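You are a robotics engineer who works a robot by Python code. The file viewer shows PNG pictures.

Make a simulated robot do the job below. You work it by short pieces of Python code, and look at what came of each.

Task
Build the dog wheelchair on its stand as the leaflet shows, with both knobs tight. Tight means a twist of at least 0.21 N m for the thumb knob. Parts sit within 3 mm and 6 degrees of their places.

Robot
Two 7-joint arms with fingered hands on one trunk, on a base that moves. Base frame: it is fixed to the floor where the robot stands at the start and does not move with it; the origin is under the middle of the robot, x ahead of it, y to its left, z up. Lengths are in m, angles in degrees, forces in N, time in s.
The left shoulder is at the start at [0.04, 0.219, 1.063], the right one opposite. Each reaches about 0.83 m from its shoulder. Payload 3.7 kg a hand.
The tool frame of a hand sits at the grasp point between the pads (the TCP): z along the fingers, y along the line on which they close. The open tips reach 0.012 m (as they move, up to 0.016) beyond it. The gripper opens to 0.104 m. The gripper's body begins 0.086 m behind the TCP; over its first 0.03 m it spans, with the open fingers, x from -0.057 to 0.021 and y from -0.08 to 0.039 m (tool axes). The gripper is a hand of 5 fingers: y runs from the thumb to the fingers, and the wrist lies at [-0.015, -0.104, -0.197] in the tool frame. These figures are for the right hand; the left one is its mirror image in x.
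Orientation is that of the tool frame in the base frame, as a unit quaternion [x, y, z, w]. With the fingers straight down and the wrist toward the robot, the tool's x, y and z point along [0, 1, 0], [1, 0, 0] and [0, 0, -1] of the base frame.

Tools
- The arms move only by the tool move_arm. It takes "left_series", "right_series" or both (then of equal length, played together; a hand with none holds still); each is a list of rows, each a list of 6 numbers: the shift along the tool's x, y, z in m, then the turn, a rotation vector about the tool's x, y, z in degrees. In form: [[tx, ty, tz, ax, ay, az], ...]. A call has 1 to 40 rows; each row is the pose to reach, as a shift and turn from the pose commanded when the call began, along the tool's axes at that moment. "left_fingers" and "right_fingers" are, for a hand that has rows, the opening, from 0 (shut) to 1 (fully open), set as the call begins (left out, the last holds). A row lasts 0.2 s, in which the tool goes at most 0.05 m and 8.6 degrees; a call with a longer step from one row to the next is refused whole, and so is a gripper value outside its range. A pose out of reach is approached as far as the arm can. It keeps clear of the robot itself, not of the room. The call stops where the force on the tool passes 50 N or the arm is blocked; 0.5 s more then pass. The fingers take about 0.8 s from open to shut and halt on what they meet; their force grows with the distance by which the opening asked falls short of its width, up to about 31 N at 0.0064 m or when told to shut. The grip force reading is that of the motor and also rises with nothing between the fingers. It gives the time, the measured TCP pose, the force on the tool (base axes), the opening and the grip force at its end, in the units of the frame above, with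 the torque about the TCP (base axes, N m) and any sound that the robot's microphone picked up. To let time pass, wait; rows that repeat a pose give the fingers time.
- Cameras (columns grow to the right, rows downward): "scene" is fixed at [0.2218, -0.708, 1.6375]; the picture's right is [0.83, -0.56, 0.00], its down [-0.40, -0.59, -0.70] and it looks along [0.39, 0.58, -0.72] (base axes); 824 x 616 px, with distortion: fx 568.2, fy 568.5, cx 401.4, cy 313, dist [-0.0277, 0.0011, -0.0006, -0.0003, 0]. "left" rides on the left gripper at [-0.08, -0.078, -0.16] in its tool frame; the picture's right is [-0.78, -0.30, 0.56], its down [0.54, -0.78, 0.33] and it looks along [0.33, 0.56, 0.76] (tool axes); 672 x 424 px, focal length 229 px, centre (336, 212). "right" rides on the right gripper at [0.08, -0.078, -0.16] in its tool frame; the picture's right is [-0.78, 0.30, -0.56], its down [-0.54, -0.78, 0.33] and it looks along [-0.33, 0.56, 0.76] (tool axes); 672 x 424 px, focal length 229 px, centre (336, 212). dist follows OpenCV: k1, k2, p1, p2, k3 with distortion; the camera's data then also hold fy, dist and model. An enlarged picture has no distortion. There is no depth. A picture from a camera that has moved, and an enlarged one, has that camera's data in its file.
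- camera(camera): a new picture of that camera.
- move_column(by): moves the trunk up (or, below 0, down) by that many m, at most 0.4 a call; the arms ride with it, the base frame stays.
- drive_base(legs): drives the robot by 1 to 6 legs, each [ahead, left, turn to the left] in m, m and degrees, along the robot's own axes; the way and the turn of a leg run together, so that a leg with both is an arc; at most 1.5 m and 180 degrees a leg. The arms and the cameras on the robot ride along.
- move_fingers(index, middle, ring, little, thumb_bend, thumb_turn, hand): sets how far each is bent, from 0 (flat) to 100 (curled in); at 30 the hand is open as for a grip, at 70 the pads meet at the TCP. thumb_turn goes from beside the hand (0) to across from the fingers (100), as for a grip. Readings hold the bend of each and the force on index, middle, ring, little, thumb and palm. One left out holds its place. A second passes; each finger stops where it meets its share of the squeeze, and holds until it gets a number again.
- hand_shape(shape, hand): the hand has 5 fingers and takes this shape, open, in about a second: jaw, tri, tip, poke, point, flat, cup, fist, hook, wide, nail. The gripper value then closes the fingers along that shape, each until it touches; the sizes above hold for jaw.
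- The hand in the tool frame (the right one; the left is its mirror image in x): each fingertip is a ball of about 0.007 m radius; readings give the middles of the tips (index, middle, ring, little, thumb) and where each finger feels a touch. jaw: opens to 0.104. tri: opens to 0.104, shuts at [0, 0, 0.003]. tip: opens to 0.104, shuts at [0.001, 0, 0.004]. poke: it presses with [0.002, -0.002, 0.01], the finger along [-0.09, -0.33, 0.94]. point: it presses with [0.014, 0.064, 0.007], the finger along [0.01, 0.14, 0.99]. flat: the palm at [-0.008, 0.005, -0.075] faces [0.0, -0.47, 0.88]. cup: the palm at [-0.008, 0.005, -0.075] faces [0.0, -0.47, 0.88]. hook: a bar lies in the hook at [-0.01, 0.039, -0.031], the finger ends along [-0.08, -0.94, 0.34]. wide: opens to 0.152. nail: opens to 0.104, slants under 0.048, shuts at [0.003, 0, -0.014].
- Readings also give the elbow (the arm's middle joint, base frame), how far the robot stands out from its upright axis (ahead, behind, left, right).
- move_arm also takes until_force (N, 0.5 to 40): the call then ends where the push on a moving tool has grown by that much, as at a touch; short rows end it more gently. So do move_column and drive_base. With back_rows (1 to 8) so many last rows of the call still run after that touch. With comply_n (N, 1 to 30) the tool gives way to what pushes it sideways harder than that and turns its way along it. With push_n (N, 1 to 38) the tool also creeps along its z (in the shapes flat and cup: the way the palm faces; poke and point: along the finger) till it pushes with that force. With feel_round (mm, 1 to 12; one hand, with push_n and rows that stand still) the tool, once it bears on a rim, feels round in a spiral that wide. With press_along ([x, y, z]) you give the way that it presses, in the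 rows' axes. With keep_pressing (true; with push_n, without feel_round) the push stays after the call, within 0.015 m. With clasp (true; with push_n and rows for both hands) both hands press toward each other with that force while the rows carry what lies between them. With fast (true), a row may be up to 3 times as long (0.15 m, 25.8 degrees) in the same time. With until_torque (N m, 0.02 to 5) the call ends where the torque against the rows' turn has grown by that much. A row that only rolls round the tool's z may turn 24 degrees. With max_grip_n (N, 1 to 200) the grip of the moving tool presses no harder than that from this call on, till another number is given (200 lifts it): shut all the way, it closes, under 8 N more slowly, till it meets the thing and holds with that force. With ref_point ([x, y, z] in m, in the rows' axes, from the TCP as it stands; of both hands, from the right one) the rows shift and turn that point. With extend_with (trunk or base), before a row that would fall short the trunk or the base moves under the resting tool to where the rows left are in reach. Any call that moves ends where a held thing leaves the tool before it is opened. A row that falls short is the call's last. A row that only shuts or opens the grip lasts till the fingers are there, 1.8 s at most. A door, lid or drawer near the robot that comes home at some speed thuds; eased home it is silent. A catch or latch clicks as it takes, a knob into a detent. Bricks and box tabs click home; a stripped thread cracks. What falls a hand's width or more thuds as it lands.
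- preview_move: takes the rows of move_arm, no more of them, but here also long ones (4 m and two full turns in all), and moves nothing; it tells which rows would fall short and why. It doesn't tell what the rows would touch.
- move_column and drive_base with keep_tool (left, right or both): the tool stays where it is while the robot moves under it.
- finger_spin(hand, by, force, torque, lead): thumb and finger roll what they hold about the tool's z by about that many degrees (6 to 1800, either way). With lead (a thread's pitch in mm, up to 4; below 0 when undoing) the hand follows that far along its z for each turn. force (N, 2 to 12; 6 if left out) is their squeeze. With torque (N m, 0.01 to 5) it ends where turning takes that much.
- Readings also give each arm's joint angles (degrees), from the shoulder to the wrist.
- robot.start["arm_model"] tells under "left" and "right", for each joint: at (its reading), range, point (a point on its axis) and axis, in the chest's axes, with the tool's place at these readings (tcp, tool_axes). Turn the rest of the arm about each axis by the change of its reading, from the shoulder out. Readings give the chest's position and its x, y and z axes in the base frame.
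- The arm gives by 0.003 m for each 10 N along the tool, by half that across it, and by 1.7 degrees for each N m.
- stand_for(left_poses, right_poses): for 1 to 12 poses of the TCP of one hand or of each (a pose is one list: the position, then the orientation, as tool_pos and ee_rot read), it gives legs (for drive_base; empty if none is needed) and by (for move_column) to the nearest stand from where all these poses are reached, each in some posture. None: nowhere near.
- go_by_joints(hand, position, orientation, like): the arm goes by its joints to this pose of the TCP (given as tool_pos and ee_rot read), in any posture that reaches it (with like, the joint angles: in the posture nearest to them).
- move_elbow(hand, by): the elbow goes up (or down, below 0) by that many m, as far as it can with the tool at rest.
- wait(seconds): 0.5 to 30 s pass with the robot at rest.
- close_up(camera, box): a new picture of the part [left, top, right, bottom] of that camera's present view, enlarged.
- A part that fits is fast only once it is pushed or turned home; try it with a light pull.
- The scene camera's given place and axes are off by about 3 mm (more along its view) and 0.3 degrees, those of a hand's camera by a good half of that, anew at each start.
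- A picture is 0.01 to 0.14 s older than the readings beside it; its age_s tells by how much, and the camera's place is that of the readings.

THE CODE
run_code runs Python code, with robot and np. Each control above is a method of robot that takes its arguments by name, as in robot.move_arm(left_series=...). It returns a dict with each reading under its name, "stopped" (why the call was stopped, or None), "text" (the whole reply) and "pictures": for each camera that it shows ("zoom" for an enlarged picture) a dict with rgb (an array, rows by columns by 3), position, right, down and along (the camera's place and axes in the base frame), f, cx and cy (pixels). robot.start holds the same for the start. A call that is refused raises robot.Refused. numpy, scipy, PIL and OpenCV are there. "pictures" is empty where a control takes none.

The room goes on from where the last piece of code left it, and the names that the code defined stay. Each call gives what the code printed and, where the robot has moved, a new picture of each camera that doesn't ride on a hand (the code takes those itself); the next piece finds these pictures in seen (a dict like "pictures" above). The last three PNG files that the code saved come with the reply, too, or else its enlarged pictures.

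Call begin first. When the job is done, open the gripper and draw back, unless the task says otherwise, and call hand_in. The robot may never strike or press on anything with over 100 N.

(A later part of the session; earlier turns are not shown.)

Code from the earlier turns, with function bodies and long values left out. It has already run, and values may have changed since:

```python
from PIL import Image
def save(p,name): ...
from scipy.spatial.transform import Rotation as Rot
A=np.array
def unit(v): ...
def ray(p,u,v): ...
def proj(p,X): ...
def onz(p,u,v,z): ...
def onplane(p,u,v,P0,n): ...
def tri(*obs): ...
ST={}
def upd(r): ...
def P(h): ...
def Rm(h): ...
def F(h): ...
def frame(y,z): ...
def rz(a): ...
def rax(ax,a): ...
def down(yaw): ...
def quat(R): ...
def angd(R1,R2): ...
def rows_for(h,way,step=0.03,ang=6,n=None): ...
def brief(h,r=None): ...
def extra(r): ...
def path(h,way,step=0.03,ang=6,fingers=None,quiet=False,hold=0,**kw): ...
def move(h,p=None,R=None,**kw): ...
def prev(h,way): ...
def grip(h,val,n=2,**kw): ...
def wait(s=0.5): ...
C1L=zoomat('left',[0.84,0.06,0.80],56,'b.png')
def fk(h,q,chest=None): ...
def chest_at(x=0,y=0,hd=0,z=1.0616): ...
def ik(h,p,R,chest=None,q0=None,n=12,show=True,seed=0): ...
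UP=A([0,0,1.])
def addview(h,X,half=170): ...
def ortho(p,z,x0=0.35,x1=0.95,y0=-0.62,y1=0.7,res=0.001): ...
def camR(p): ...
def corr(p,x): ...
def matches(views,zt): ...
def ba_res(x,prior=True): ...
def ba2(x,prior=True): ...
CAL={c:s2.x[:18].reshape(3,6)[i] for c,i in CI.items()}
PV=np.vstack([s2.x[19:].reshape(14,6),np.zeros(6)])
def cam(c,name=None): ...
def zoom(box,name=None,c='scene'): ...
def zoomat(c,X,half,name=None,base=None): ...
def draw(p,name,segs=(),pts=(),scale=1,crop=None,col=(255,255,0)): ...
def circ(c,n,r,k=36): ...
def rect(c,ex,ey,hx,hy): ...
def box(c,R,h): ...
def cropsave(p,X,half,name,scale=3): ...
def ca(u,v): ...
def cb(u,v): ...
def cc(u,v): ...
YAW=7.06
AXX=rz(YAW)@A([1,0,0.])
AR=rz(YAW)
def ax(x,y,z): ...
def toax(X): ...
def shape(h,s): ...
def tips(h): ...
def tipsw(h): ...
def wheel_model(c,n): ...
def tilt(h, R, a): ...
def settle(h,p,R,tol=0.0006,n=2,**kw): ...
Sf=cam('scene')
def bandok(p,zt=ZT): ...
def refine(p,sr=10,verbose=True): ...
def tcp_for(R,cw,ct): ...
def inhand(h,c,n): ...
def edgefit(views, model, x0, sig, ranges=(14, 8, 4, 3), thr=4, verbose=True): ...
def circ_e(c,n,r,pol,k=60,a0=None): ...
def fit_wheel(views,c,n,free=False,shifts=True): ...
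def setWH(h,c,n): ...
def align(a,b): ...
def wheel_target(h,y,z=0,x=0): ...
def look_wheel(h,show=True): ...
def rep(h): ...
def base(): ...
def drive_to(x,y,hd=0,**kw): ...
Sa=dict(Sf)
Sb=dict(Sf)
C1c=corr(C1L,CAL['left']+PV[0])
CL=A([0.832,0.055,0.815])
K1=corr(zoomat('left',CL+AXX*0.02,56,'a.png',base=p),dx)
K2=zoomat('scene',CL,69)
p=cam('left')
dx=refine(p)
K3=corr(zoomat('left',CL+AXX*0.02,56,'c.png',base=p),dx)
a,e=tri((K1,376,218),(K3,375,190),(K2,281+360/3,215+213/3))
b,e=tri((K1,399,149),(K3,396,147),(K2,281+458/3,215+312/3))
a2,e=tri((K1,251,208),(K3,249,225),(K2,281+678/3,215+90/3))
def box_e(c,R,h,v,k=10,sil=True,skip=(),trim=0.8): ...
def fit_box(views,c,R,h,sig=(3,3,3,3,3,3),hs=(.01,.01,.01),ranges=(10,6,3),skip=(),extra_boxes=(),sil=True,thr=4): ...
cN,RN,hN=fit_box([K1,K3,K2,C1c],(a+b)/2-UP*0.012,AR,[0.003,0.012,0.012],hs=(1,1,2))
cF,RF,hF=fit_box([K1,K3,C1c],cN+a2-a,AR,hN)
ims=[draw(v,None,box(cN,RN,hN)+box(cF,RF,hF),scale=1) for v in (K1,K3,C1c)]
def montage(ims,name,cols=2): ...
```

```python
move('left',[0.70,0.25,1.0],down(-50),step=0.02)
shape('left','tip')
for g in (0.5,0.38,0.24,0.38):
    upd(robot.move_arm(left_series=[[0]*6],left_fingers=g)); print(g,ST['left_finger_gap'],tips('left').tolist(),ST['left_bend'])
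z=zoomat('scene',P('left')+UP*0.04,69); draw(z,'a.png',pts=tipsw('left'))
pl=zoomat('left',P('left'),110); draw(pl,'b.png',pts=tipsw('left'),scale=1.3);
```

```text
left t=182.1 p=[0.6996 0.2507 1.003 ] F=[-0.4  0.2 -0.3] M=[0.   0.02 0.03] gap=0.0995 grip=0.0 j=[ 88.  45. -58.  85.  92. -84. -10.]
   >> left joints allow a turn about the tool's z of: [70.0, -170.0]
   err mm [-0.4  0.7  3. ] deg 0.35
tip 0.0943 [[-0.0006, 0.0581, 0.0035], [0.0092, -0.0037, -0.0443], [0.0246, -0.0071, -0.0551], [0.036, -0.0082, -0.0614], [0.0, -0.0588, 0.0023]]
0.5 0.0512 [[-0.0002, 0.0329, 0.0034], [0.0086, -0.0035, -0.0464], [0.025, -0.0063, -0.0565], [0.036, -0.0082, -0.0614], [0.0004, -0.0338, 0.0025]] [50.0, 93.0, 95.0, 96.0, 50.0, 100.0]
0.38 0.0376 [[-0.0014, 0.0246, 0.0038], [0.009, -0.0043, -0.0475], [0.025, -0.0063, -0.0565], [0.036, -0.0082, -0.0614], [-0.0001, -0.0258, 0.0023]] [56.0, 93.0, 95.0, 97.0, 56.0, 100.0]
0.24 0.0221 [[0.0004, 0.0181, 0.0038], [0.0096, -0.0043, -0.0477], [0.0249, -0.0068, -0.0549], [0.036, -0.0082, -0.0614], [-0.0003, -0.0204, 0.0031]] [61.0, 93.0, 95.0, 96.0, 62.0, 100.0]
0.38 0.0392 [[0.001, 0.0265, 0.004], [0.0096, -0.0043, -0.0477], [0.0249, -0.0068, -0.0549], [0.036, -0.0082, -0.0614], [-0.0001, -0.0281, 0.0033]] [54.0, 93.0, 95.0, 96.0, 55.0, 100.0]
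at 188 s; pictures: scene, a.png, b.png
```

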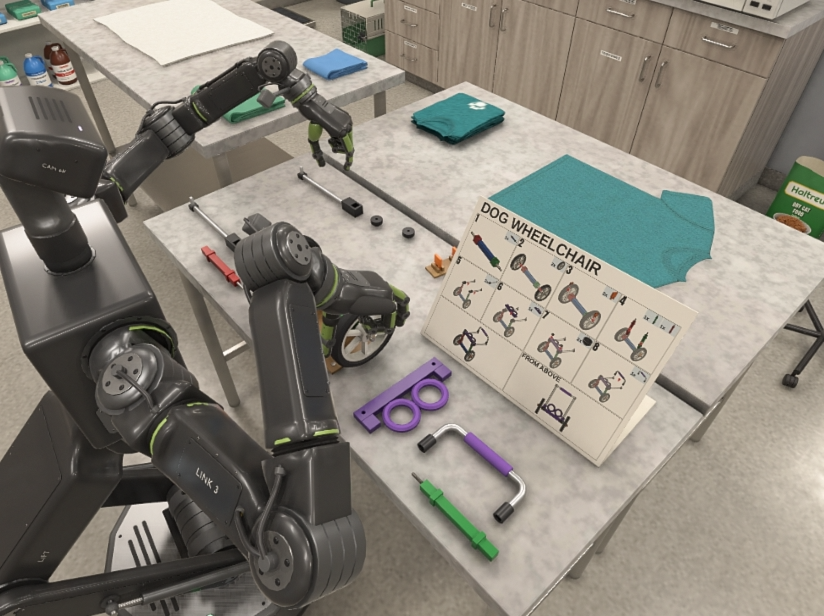

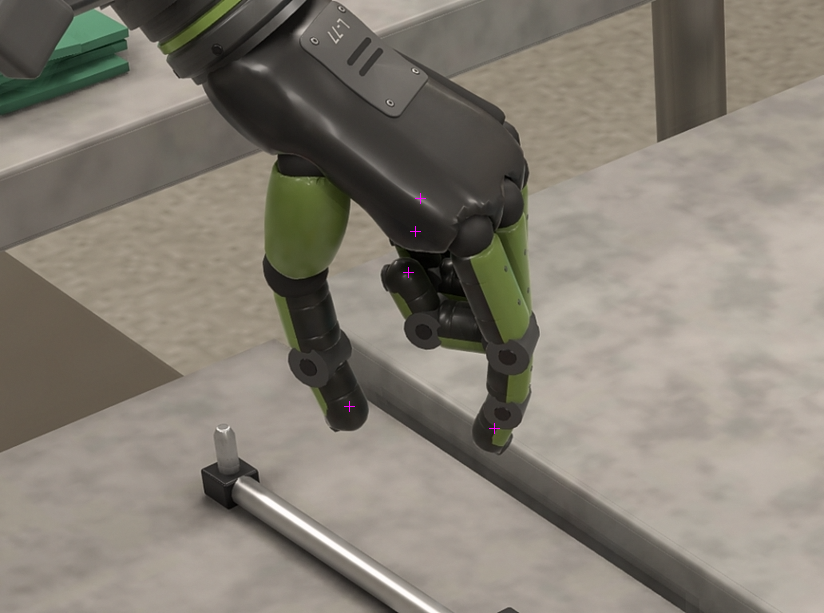

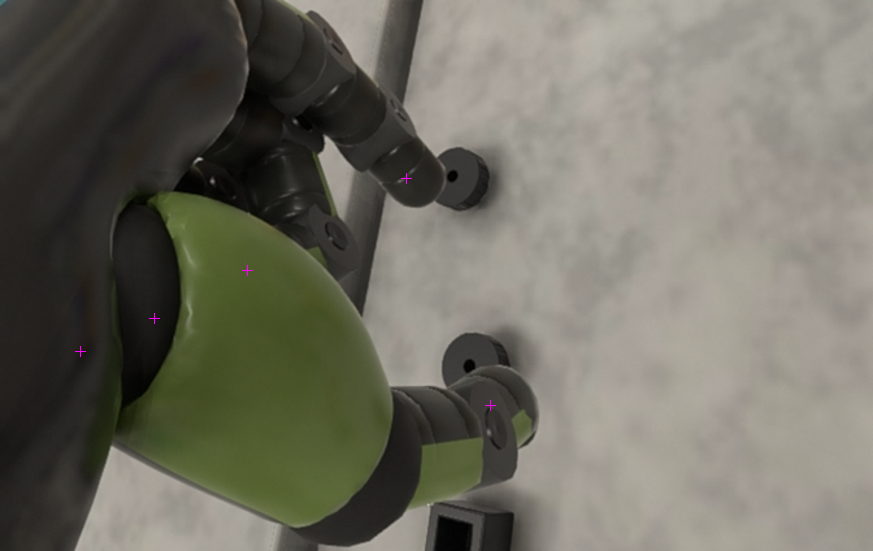

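```python
CYAW=-3.9; CX=rz(CYAW)@A([1,0,0.])
Rc=tilt('left',down(CYAW-90),-28); TIP=A([0,-0.0005,0.004])
pc=cN+UP*0.003-Rc@TIP; print(Rc,pc)
for b in [(0.2,0.07,-50),(0.2,0.07,-40),(0.2,0.12,-55)]:
    print(b); ik('left',pc,Rc,chest_at(*b,1.055),n=1); ik('left',pc+UP*0.1,Rc,chest_at(*b,1.055),n=1)
move('right',[0.40,-0.33,1.05],down(0),step=0.025)
drive_to(0.19,0.08,-50,keep_tool='left'); brief('left'); brief('right'); print(ST['left_elbow'])
```

```text
[[ 0.8809 -0.068  -0.4684]
 [-0.0601 -0.9977  0.0319]
 [-0.4695  0.     -0.8829]] [0.8329 0.0497 0.8163]
(0.2, 0.07, -50)
  q [ 54.  69. -48.  55. 121. -93. -52.] margin 22 elbow [0.69 0.28 0.99] wrist [0.95 0.15 0.98]
  q [ 78.  73. -66.  57. 126. -99. -44.] margin 16 elbow [0.69 0.29 1.04] wrist [0.95 0.15 1.08]
(0.2, 0.07, -40)
  q [ 70.  51. -61.  42. 117. -96. -55.] margin 19 elbow [0.68 0.26 0.99] wrist [0.95 0.15 0.98]
  q [  85.   54.  -70.   44.  122. -101.  -47.] margin 14 elbow [0.68 0.27 1.04] wrist [0.95 0.15 1.08]
(0.2, 0.12, -55)
  q [ 47.  71. -40.  58. 120. -90. -48.] margin 25 elbow [0.7  0.3  0.99] wrist [0.95 0.15 0.98]
  q [ 73.  75. -60.  59. 125. -96. -41.] margin 19 elbow [0.7  0.31 1.04] wrist [0.95 0.15 1.08]
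right t=190.6 p=[ 0.3994 -0.3283  1.05  ] F=[ 0.2  0.4 -0.5] M=[0.   0.   0.03] gap=0.1013 grip=0.0 j=[ 112.  104.  -54.  134.  -73.  102. -147.]
   >> right joints allow a turn about the tool's z of: [20.0, -20.0]
   err mm [-0.6  1.7  0. ] deg 0.41
base [  0.2006   0.0649 -49.5   ] None
left t=198.1 p=[0.6951 0.2576 1.0032] F=[ 1.   0.  -0.5] M=[-0.04 -0.02 -0.02] gap=0.0392 grip=0.0 j=[ 92. 136. -60. 122. 112. -81.  -9.]
right t=198.1 p=[ 0.068  -0.3673  1.0511] F=[ 0.2  0.  -1. ] M=[-0.01  0.02  0.  ] gap=0.1013 grip=0.0 j=[ 115.  104.  -58.  134.  -74.  103. -147.]
[0.4249, 0.4897, 1.0604]
at 198 s; pictures: scene
```

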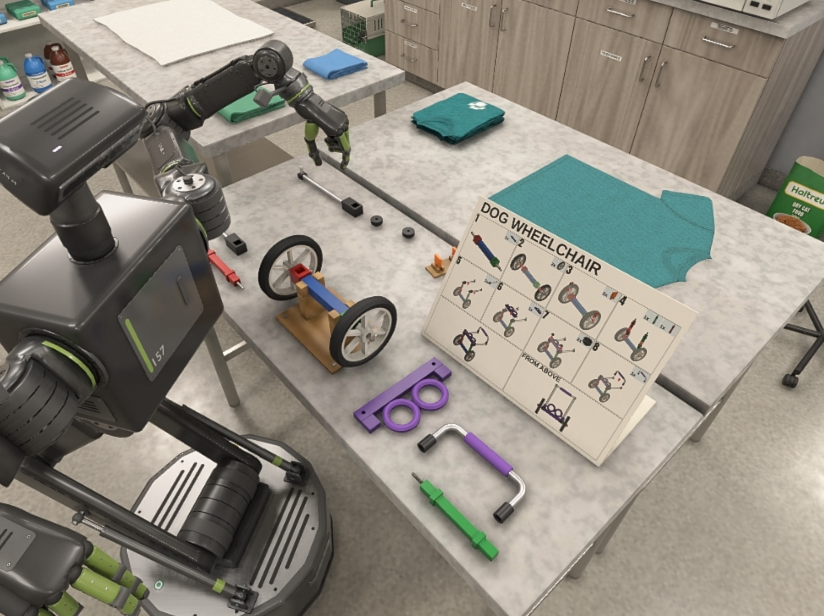

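```python
way=[(pc+A([-0.02,0.08,0.14]),Rc),(pc+UP*0.07,Rc)]
prev('left',way+[(pc,Rc)])
path('left',way,step=0.015,ang=4); print(ST['left_elbow'])
move('left',pc+UP*0.025,Rc,step=0.008); settle('left',pc+UP*0.025,Rc)
def look_clip(h,c,R,half=56,scene=True):
    p=cam(h); pl=zoomat(h,(c+P(h))/2,half,base=p); tw=tipsw(h)[[0,4]]
    cc,RR,_=fit_box([pl],c,R,hN,sig=(1.5,1.5,1.5,.5,.5,.5)); print('seen shift mm',((cc-c)*1000).round(2))
    draw(pl,'a.png',box(c,R,hN),pts=tw,scale=1.5)
    if scene: z=zoomat('scene',c,69); u,v=proj(z,c); draw(z,'b.png',box(c,R,hN),pts=tw,scale=2.5,crop=(int(u-160),int(v-150),int(u+160),int(v+90)))
    return cc,RR
cc,RR=look_clip('left',cN,RN,75); print(tipsw('left')[[0,4]])
```

```text
every row is in reach
left fingertips at the last pose, as now bent (base frame): [[0.83, 0.021, 0.812], [0.864, 0.05, 0.852], [0.882, 0.052, 0.852], [0.895, 0.052, 0.853], [0.834, 0.076, 0.813]]
left t=203.4 p=[0.8333 0.0478 0.8849] F=[0.2 0.9 0.4] M=[-0.02  0.03 -0.02] gap=0.0392 grip=0.0 j=[ 77.  72. -71.  56. 128. -95. -49.]
   >> left joints allow a turn about the tool's z of: [20.0, -170.0]
[0.689, 0.2812, 1.0378]
left t=205.0 p=[0.8343 0.0488 0.8412] F=[ 0.  -0.4  0.3] M=[ 0.   -0.01 -0.02] gap=0.0392 grip=0.1 j=[ 73.  72. -75.  54. 131. -90. -55.]
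   >> left joints allow a turn about the tool's z of: [30.0, -180.0]
   err mm [ 1.4 -0.9 -0.1] deg 0.4
left t=206.2 p=[0.834  0.0491 0.8424] F=[-0.7  0.8  0. ] M=[-0.01 -0.03 -0.01] gap=0.0392 grip=0.1 j=[ 73.  72. -75.  54. 131. -91. -55.]
   err mm [ 1.1 -0.6  1.1] 0.36
edgefit n 34 med px 0.27 inl 0.85 x [ 2.231  1.017  0.295 -0.167 -1.339  0.502  0.004 -0.     0.   ]
seen shift mm [2.23 1.02 0.3 ]
[[0.8311 0.0227 0.8384]
 [0.8344 0.0772 0.8395]]
at 206 s; pictures: scene, a.png, b.png
```

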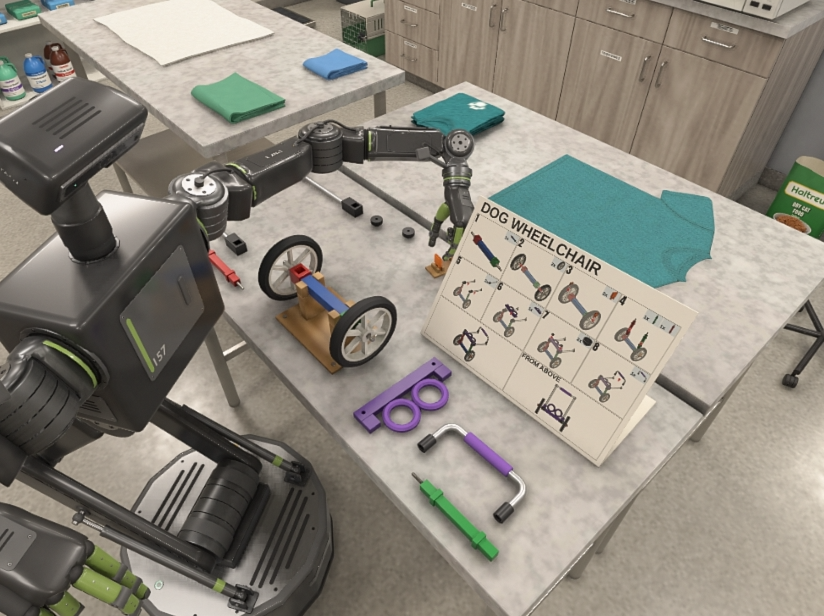

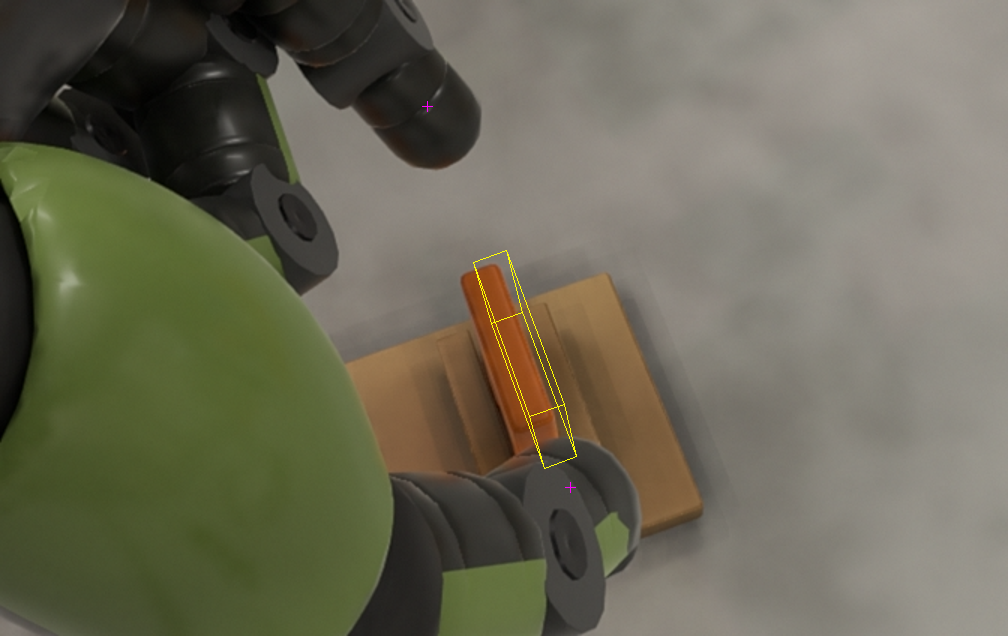

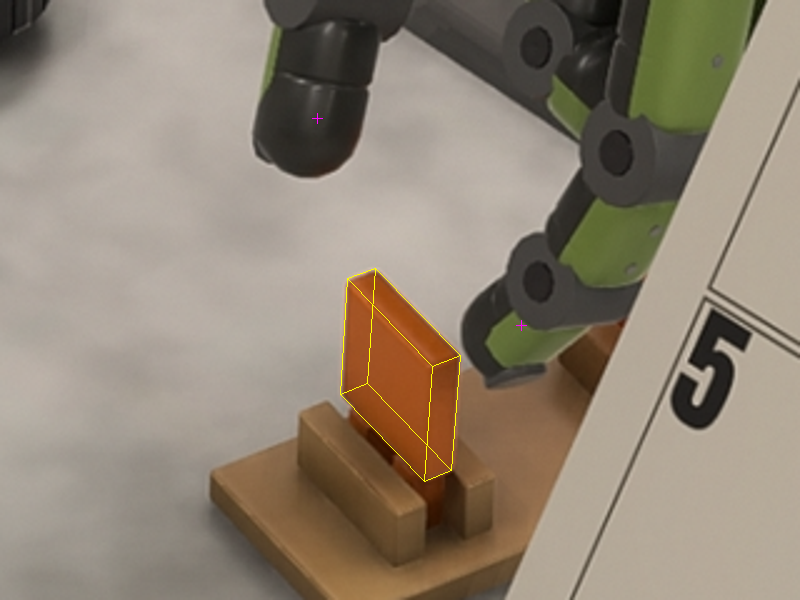

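```python
off=cc-cN; off[2]=0
move('left',pc+off,Rc,step=0.004,until_force=3); settle('left',pc+off,Rc,n=1)
cc,RR=look_clip('left',cN+off,RN,75); tw=tipsw('left')[[0,4]]; print((tw-cc)@rz(CYAW)*1000, ST['left_finger forces'])
```

```text
left t=207.9 p=[0.8346 0.0533 0.8154] F=[-1.   0.4  0.1] M=[0.01 0.01 0.01] gap=0.0392 grip=0.1 j=[ 70.  71. -75.  53. 132. -89. -58.]
   >> left joints allow a turn about the tool's z of: [20.0, -190.0]
   err mm [-0.5  2.6 -0.9] deg 0.31
left t=208.6 p=[0.8355 0.0498 0.819 ] F=[-0.2 -0.5  0.3] M=[-0.02 -0.04  0.  ] gap=0.0392 grip=0.1 j=[ 70.  71. -75.  53. 132. -89. -57.]
   err mm [ 0.4 -0.9  2.7] 0.22
edgefit n 57 med px 0.38 inl 0.74 x [-1.559  1.633  5.432  0.77  -1.179  0.098  0.005  0.002  0.001]
seen shift mm [-1.56  1.63  5.43]
[[  3.0642 -29.4467  -0.1181]
 [  2.2818  25.1536   0.9103]] [0.0, 0.0, 0.0, 0.0, 0.0, 0.0]
at 209 s; pictures: scene, a.png, b.png
```

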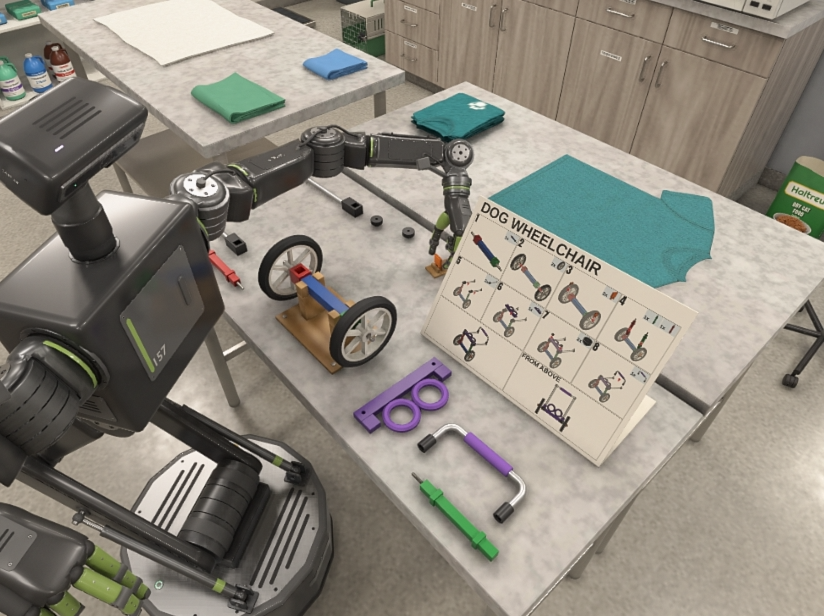

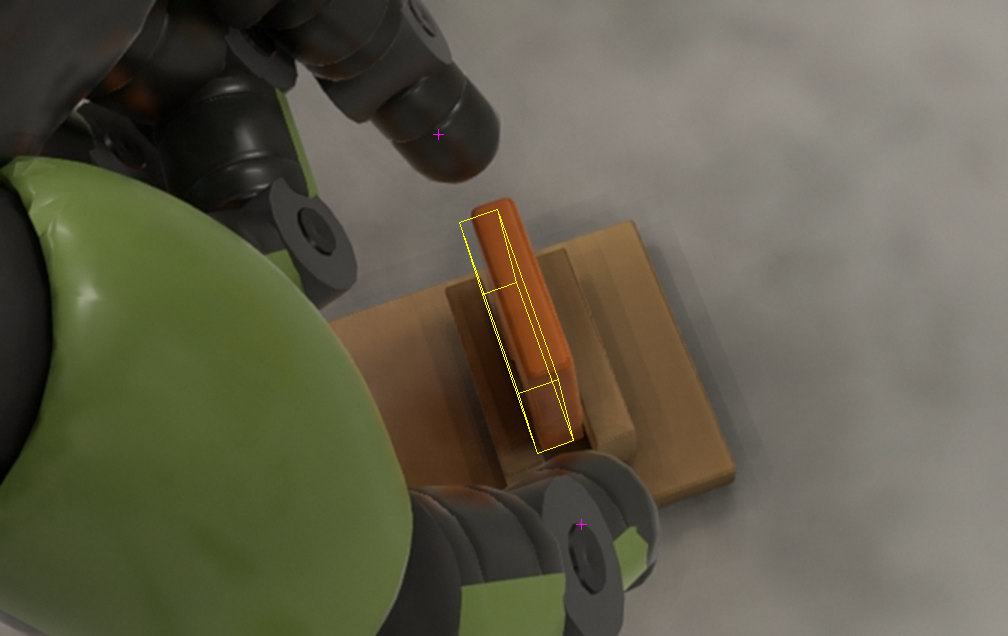

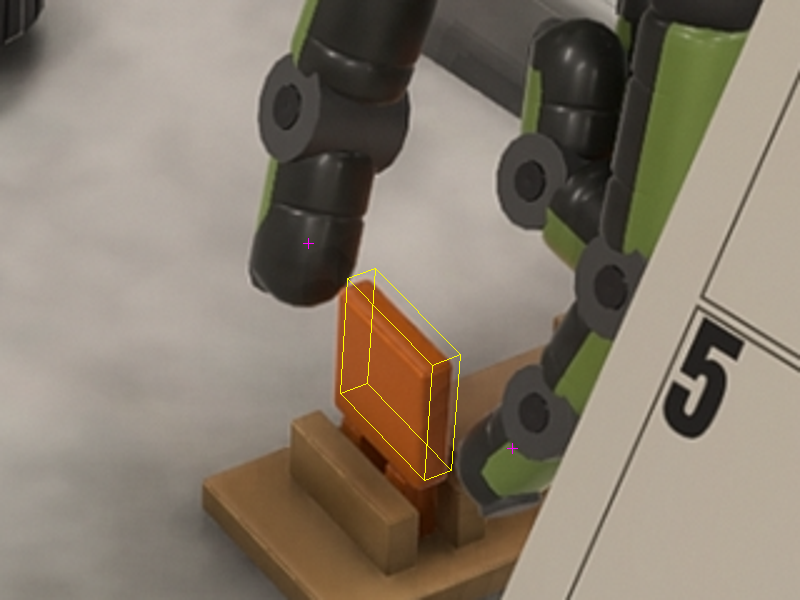

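```python
def shifted(p,d): q=dict(p); q['position']=p['position']+A(d); return q
pl=zoomat('left',(cN+off+P('left'))/2,75); z=zoomat('scene',cN+off,69); u,v=proj(z,cN+off); o=(int(u-160),int(v-150))
cc,RR,_=fit_box([pl],cN,RN,hN,sig=(2,2,0.15,.2,.2,.2)); plc=shifted(pl,cN-cc); print('hand is off by',(cN-cc)*1000)
for nm,a,b in(('index',(447,135),(505,470)),('thumb',(597,517),(305,250))):
    X,e=tri((plc,a[0]/1.5,a[1]/1.5),(z,o[0]+b[0]/2.5,o[1]+b[1]/2.5)); print(nm,(X-cN)@rz(CYAW)*1000,e)
print((tipsw('left')[[0,4]]-cc)@rz(CYAW)*1000)
```

```text
edgefit n 41 med px 0.36 inl 0.8 x [ 0.036 -0.209 -0.006 -0.11  -0.483  0.237  0.007 -0.001 -0.   ]
hand is off by [-0.036   0.2088  0.0061]
index [  2.132  -27.5448   2.7033] [0.2465 0.2465]
thumb [ 1.2021 27.4326  6.1465] [0.474 0.474]
[[  3.5048 -26.5511   5.3202]
 [  2.7223  28.0492   6.3485]]
at 209 s; pictures: 309_zoom.png, 311_zoom.png
```

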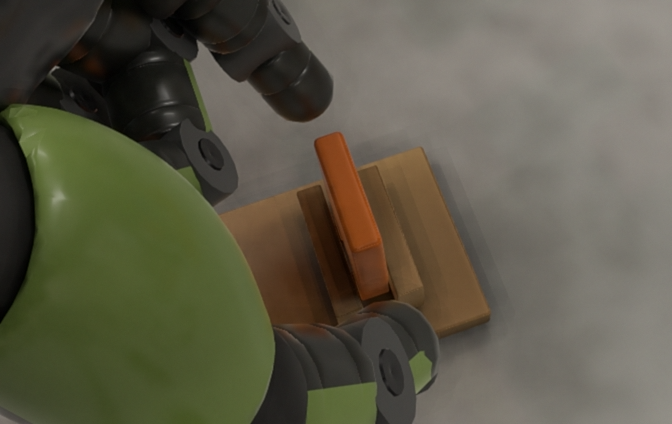

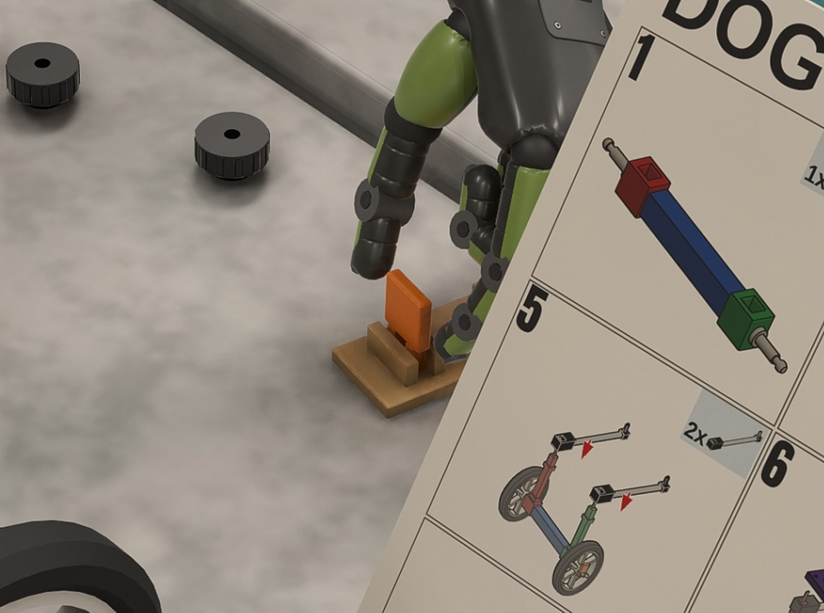

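```python
def nudge(h,d,n=None,rot=None,step=0.002,**kw):
    d=A(d,float); R=Rm(h); k=n or max(1,int(np.ceil(np.linalg.norm(d)/step)))
    rv=np.zeros(3) if rot is None else R.T@A(rot,float); k=max(k,int(np.ceil(np.linalg.norm(rv)/2)))
    rows=[[float(x) for x in np.r_[R.T@d*i/k,rv*i/k]] for i in range(1,k+1)]
    rows+=[rows[-1]]*kw.pop('hold',0)
    if 'fingers' in kw: kw[h+'_fingers']=float(kw.pop('fingers'))
    r=upd(robot.move_arm(**{h+'_series':rows},**kw)); 
    print(f"{h} p={P(h)} Fax={(AR.T@F(h)).round(1)} Max={(AR.T@A(ST[h+'_moment'])).round(2)} gap={ST[h+'_finger_gap']} ff={ST[h+'_finger forces']}",'STOP '+r['stopped'][:90] if r['stopped'] else '')
    for l in r['text'].split('\n'):
        if not any(l.startswith(k) for k in('t:','left_','right_','trunk travel','robot x','stands out','chest ','left joints allow','right joints allow','stopped in row')): print('   >>',l)
    return r
nudge('left',-CX*0.0021-UP*0.002)
grip('left',0.29,n=2)
pl=zoomat('left',cN,56,'a.png'); z=zoomat('scene',cN,69); cropsave(z,cN,130,'b.png')
cc,RR,_=fit_box([pl],cN,RN,hN,sig=(2,2,0.15,.2,.2,.2)); print((tipsw('left')[[0,4]]-cc)@rz(CYAW)*1000)
```

```text
left p=[0.8319 0.0498 0.8158] Fax=[-0.1  0.6  0.5] Max=[-0.01 -0.04 -0.02] gap=0.0392 ff=[0.1, 0.1, 0.0, 0.0, 0.0, 0.0] 
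left t=210.5 p=[0.8317 0.0495 0.816 ] F=[ 0.7  0.  -0.1] M=[-0.01 -0.01 -0.02] gap=0.0296 grip=0.0 j=[ 69.  71. -75.  54. 132. -88. -57.]
   >> left joints allow a turn about the tool's z of: [30.0, -190.0]
b.png (281, 216, 541, 398)
edgefit n 46 med px 0.28 inl 0.87 x [ 0.275 -0.019 -0.006 -0.117 -0.266  0.168  0.009 -0.002 -0.001]
[[ -1.7148 -22.9177   2.1649]
 [  0.0025  22.9903   3.814 ]]
at 211 s; pictures: scene, a.png, b.png
```

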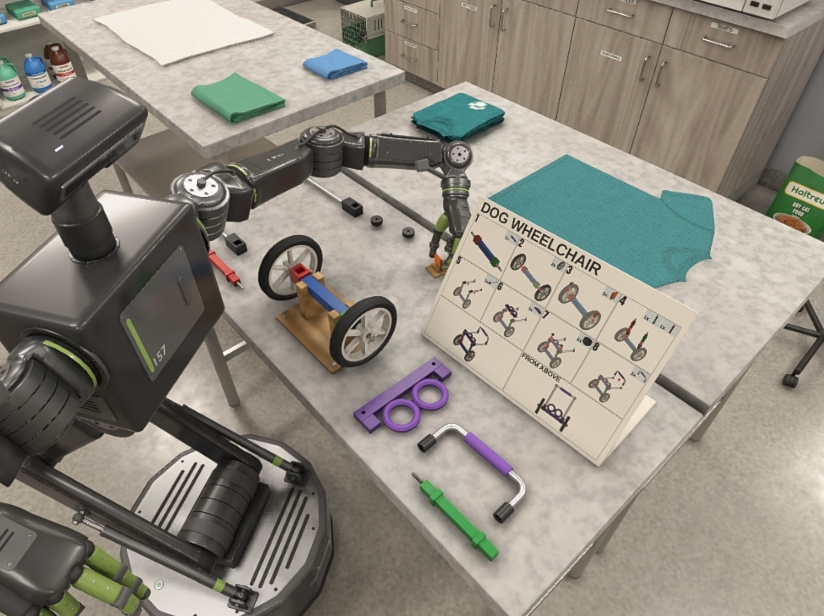

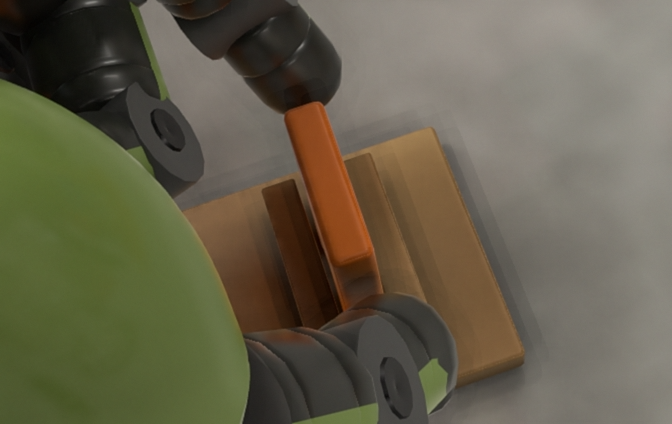

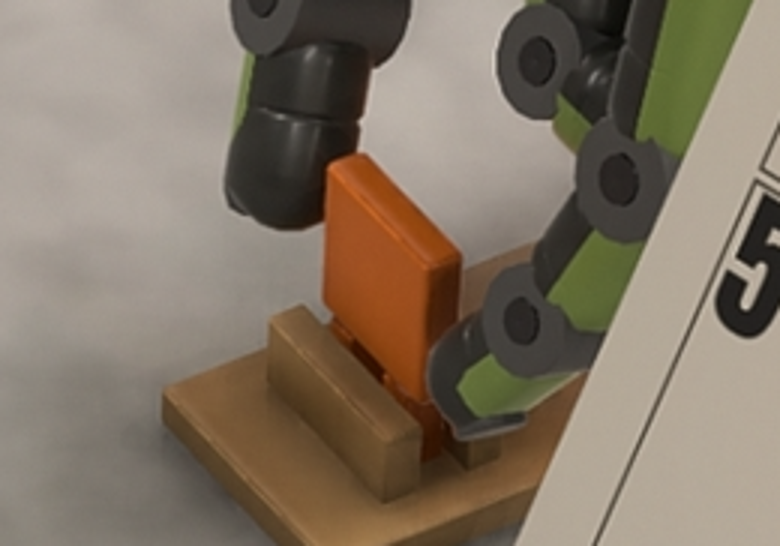

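```python
CY=rz(CYAW)@A([0,1,0.])
def sph(p,X,r): return circ(X,X-p['position'],r)
tw=tipsw('left')[[0,4]]
segs=[A([cc+UP*0.003+CX*dx-CY*0.035,cc+UP*0.003+CX*dx+CY*0.035]) for dx in(-0.0027,0,0.0027)]+[sph(pl,tw[0],0.007),sph(pl,tw[1],0.008)]
draw(pl,'a.png',segs,pts=tw,scale=2.5,crop=(200,0,520,424))
segs=[A([cN+UP*0.003+CX*dx-CY*0.035,cN+UP*0.003+CX*dx+CY*0.035]) for dx in(0,)]+[sph(z,tw[0],0.007),sph(z,tw[1],0.008)]
draw(z,'b.png',segs,pts=tw,scale=4,crop=(330,230,500,390));
```

```text
at 211 s; pictures: a.png, b.png
```

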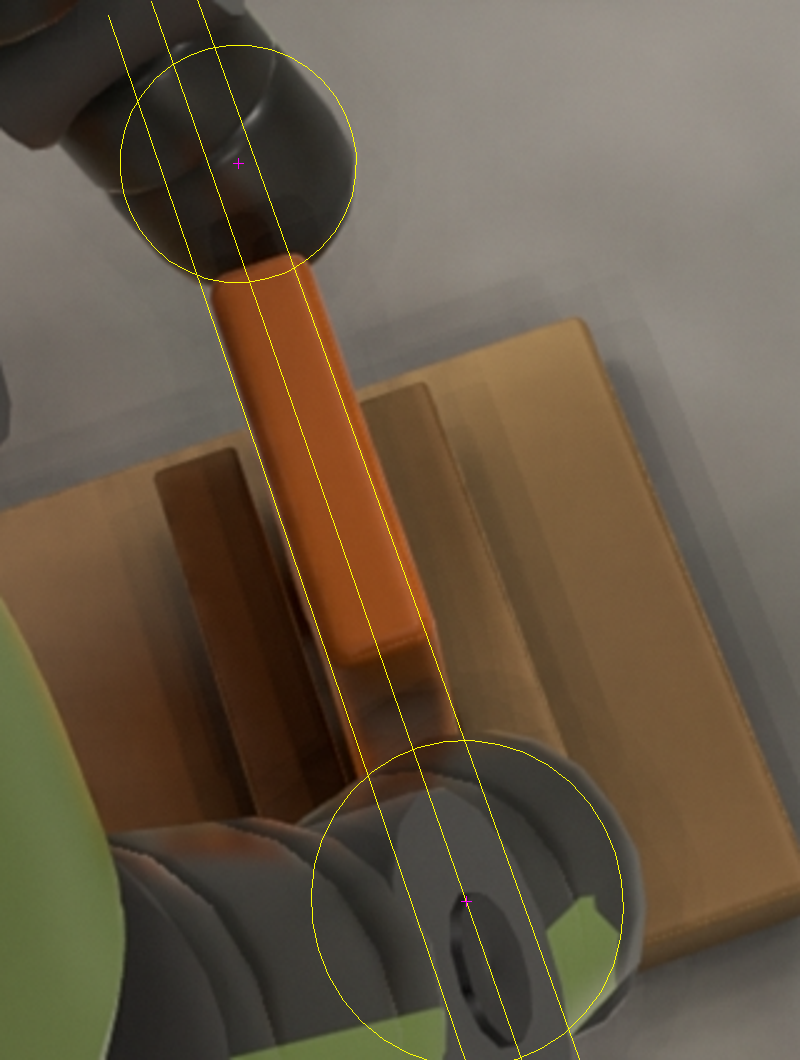

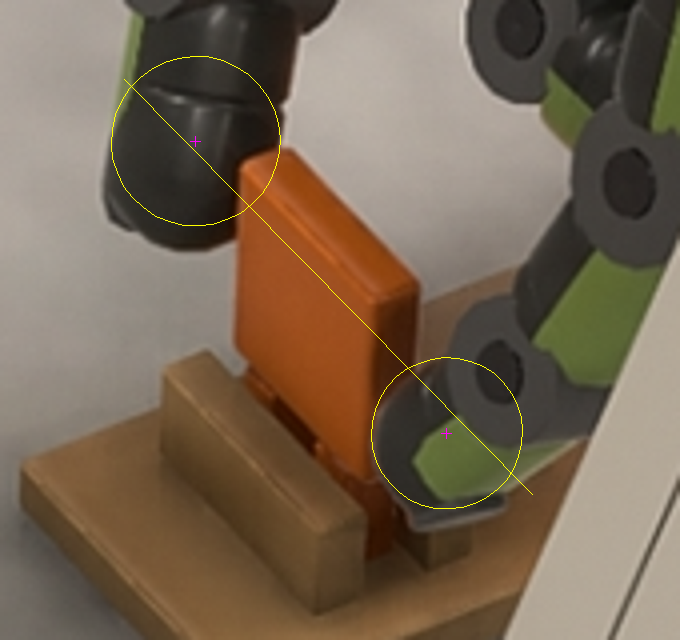

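```python
nudge('left',CX*0.0012)
grip('left',0.0,n=4,max_grip_n=7); print(ST['left_finger forces'],ST['left_touch'],tips('left')[[0,4]])
grip('left',0.0,n=3,max_grip_n=14); print(ST['left_finger forces'],ST['left_touch'],tips('left')[[0,4]])
pl=zoomat('left',cN,56,'a.png')
cc,RR,_=fit_box([pl],cN,RN,hN,sig=(2,2,0.15,1,1,3))
CH={'left':(Rm('left').T@(cc-P('left')),Rm('left').T@RR)}
nudge('left',UP*0.02,step=0.003,until_force=5)
pl=zoomat('left',cN+UP*0.02,56,'b.png'); z=zoomat('scene',cN,69); cropsave(z,cN+UP*0.01,130,'c.png')
```

```text
left p=[0.8343 0.0498 0.8151] Fax=[-0.5 -0.  -0.2] Max=[-0.   -0.02 -0.02] gap=0.0296 ff=[0.1, 0.0, 0.0, 0.1, 0.0, 0.0] 
left t=212.7 p=[0.8341 0.0494 0.8153] F=[ 0.5  0.3 -0.1] M=[ 0.   -0.02  0.02] gap=0.0213 grip=6.7 j=[ 69.  71. -74.  53. 132. -88. -57.]
   >> left joints allow a turn about the tool's z of: [20.0, -190.0]
[6.5, 0.0, 0.0, 0.1, 6.4, 0.1] [[-0.0009, 0.0132, 0.0039], None, None, None, [-0.0005, -0.0128, 0.0038]] [[-0.0011  0.0168  0.0043]
 [-0.0002 -0.0176  0.0027]]
left t=213.4 p=[0.8341 0.0494 0.8153] F=[ 0.7 -0.3  0.5] M=[ 0.04  0.03 -0.01] gap=0.0207 grip=14.3 j=[ 69.  71. -74.  53. 132. -88. -57.]
   >> left joints allow a turn about the tool's z of: [20.0, -190.0]
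[12.8, 0.1, 0.1, 0.1, 12.9, 0.0] [[-0.0006, 0.0127, 0.004], None, None, None, [-0.0006, -0.0117, 0.0032]] [[-0.001   0.0157  0.0044]
 [-0.0002 -0.0176  0.0027]]
edgefit n 40 med px 0.26 inl 0.82 x [ 0.019 -0.623  0.016 -0.513 -2.557 -2.039  0.005 -0.     0.   ]
left p=[0.8349 0.0497 0.8349] Fax=[ 0.1 -0.4  0.4] Max=[0.01 0.01 0.01] gap=0.0205 ff=[12.7, 0.0, 0.1, 0.0, 12.6, 0.1] 
c.png (282, 195, 542, 377)
at 215 s; pictures: scene, a.png, b.png, c.png
```

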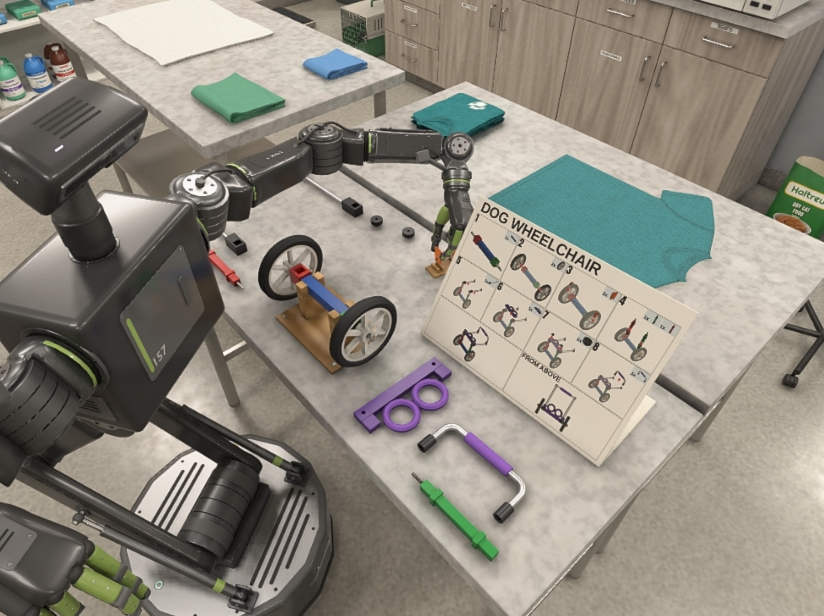

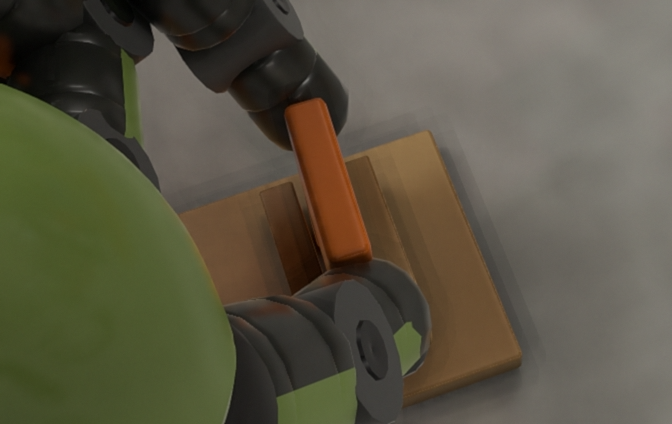

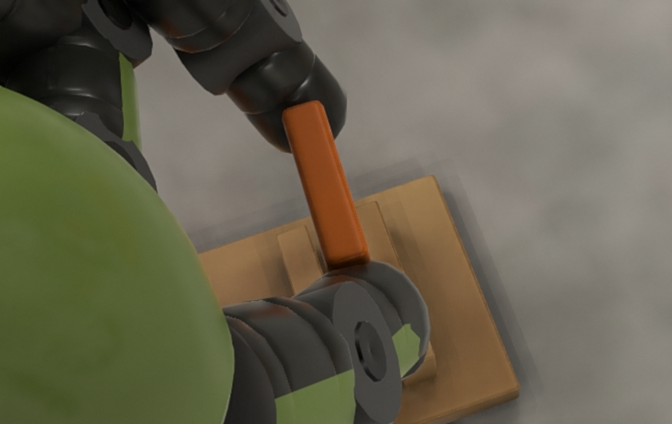

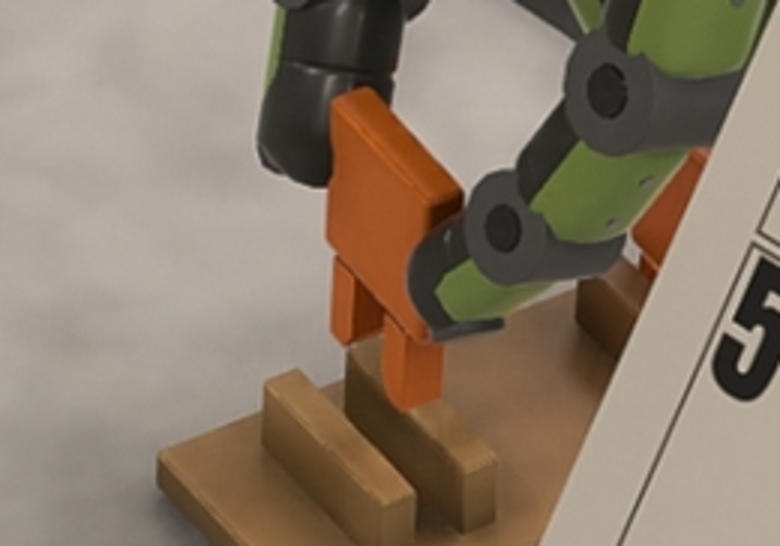

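```python
move('left',P('left')+UP*0.06,None,step=0.01)
path('left',[(pc+A([-0.03,0.09,0.15]),Rc),([0.70,0.26,1.0],down(-50))],step=0.015,ang=4)
drive_to(0.08,0.12,0,keep_tool='left'); brief('left'); brief('right'); print(ST['left_elbow'])
pl=zoomat('left',P('left'),56,'a.png')
```

```text
left t=217.0 p=[0.835  0.0487 0.8958] F=[0.2 0.  0.5] M=[-0.01 -0.03  0.05] gap=0.0208 grip=14.0 j=[ 78.  72. -70.  55. 128. -96. -48.]
   >> left joints allow a turn about the tool's z of: [20.0, -170.0]
   err mm [ 0.1 -1.   0.9] deg None
left t=222.3 p=[0.6996 0.2596 0.9989] F=[0.8 0.2 0.3] M=[-0.01 -0.02 -0.03] gap=0.0208 grip=14.1 j=[ 91. 135. -60. 120. 114. -81. -12.]
   >> left joints allow a turn about the tool's z of: [160.0, -190.0]
base [0.0664 0.0631 0.1   ] None
left t=229.6 p=[0.6994 0.2629 0.9982] F=[ 0.2 -0.5 -0.4] M=[-0.01  0.01 -0.02] gap=0.0208 grip=13.8 j=[ 91.  30. -57.  55.  87. -84. -26.]
right t=229.6 p=[ 0.3131 -0.3162  1.0523] F=[ 0.  -0.5 -0.5] M=[-0.03 -0.03  0.  ] gap=0.1013 grip=0.0 j=[ 112.  104.  -55.  134.  -73.  102. -147.]
[0.3884, 0.4281, 1.0697]
at 230 s; pictures: scene, a.png
```

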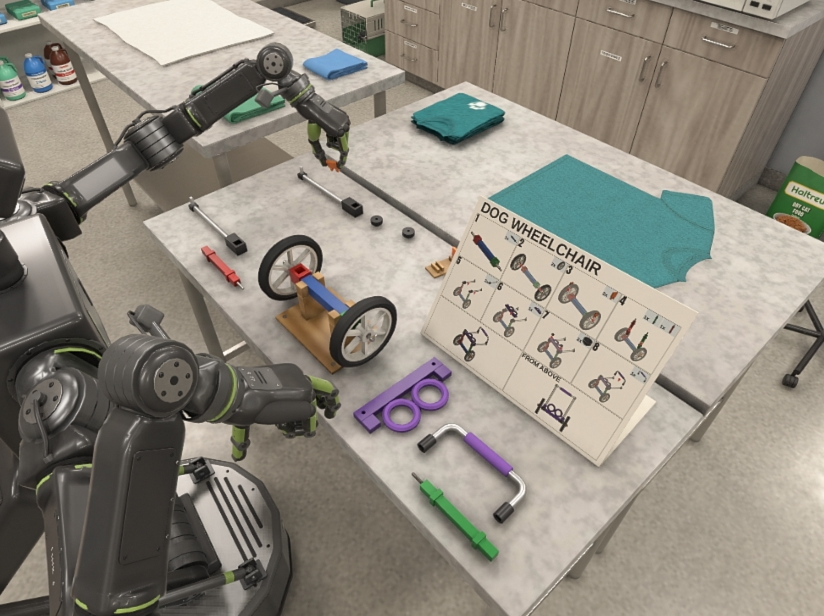

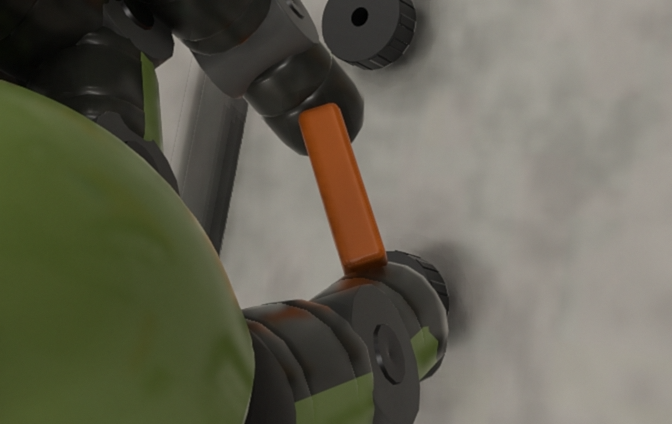

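```python
Rk=tilt('left',down(YAW),-28)
move('left',ax(0,0.22,0.13),Rk,step=0.02,ang=4)
move('right',[0.40,-0.02,1.0],rax([0,1,0],-15)@down(10),step=0.025)
def held(h,D): return P(h)+Rm(h)@D[h][0], Rm(h)@D[h][1]
c,R=held('left',CH)
v1=zoomat('left',c,56); v2=zoomat('scene',c,69); v3=zoomat('right',c,56)
def cropim(p,X,half,scale,segs=(),pts=()):
    u,v=proj(p,X); cr=(int(u-half),int(v-half*.75),int(u+half),int(v+half*.75)); return draw(p,None,segs,pts,crop=cr,scale=scale)
montage([cropim(v1,c,200,1.5,box(c,R,hN)),cropim(v2,c,100,3,box(c,R,hN)),cropim(v3,c,150,2,box(c,R,hN)),cropim(v3,c,150,2)],'a.png')
```

```text
left t=233.2 p=[0.5149 0.2488 0.9946] F=[ 0.7 -0.6 -0.8] M=[0. 0. 0.] gap=0.0209 grip=13.8 j=[ 76.  64. -50. 125.  76. -78.  75.]
   >> left joints allow a turn about the tool's z of: [220.0, -150.0]
   err mm [-1.2 -0.9  0.1] deg 0.45
right t=234.4 p=[ 0.3364 -0.2347  1.039 ] F=[0.6 1.1 0.8] M=[ 0.   -0.04 -0.01] gap=0.1013 grip=0.2 j=[ 110.   92.  -53.  144.  -76.   98. -129.]
   >> right hand out of reach, approached as far as the arm can: row 4 (row 4: joint 4 at its end (1 is at the shoulder); short by 0.012 m and 1.0 degrees) | right joints allow a turn about the tool's z of: [0.0, -30.0]
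   err mm [ -63.6 -214.7   39. ] deg 13.33
at 234 s; pictures: scene, a.png
```

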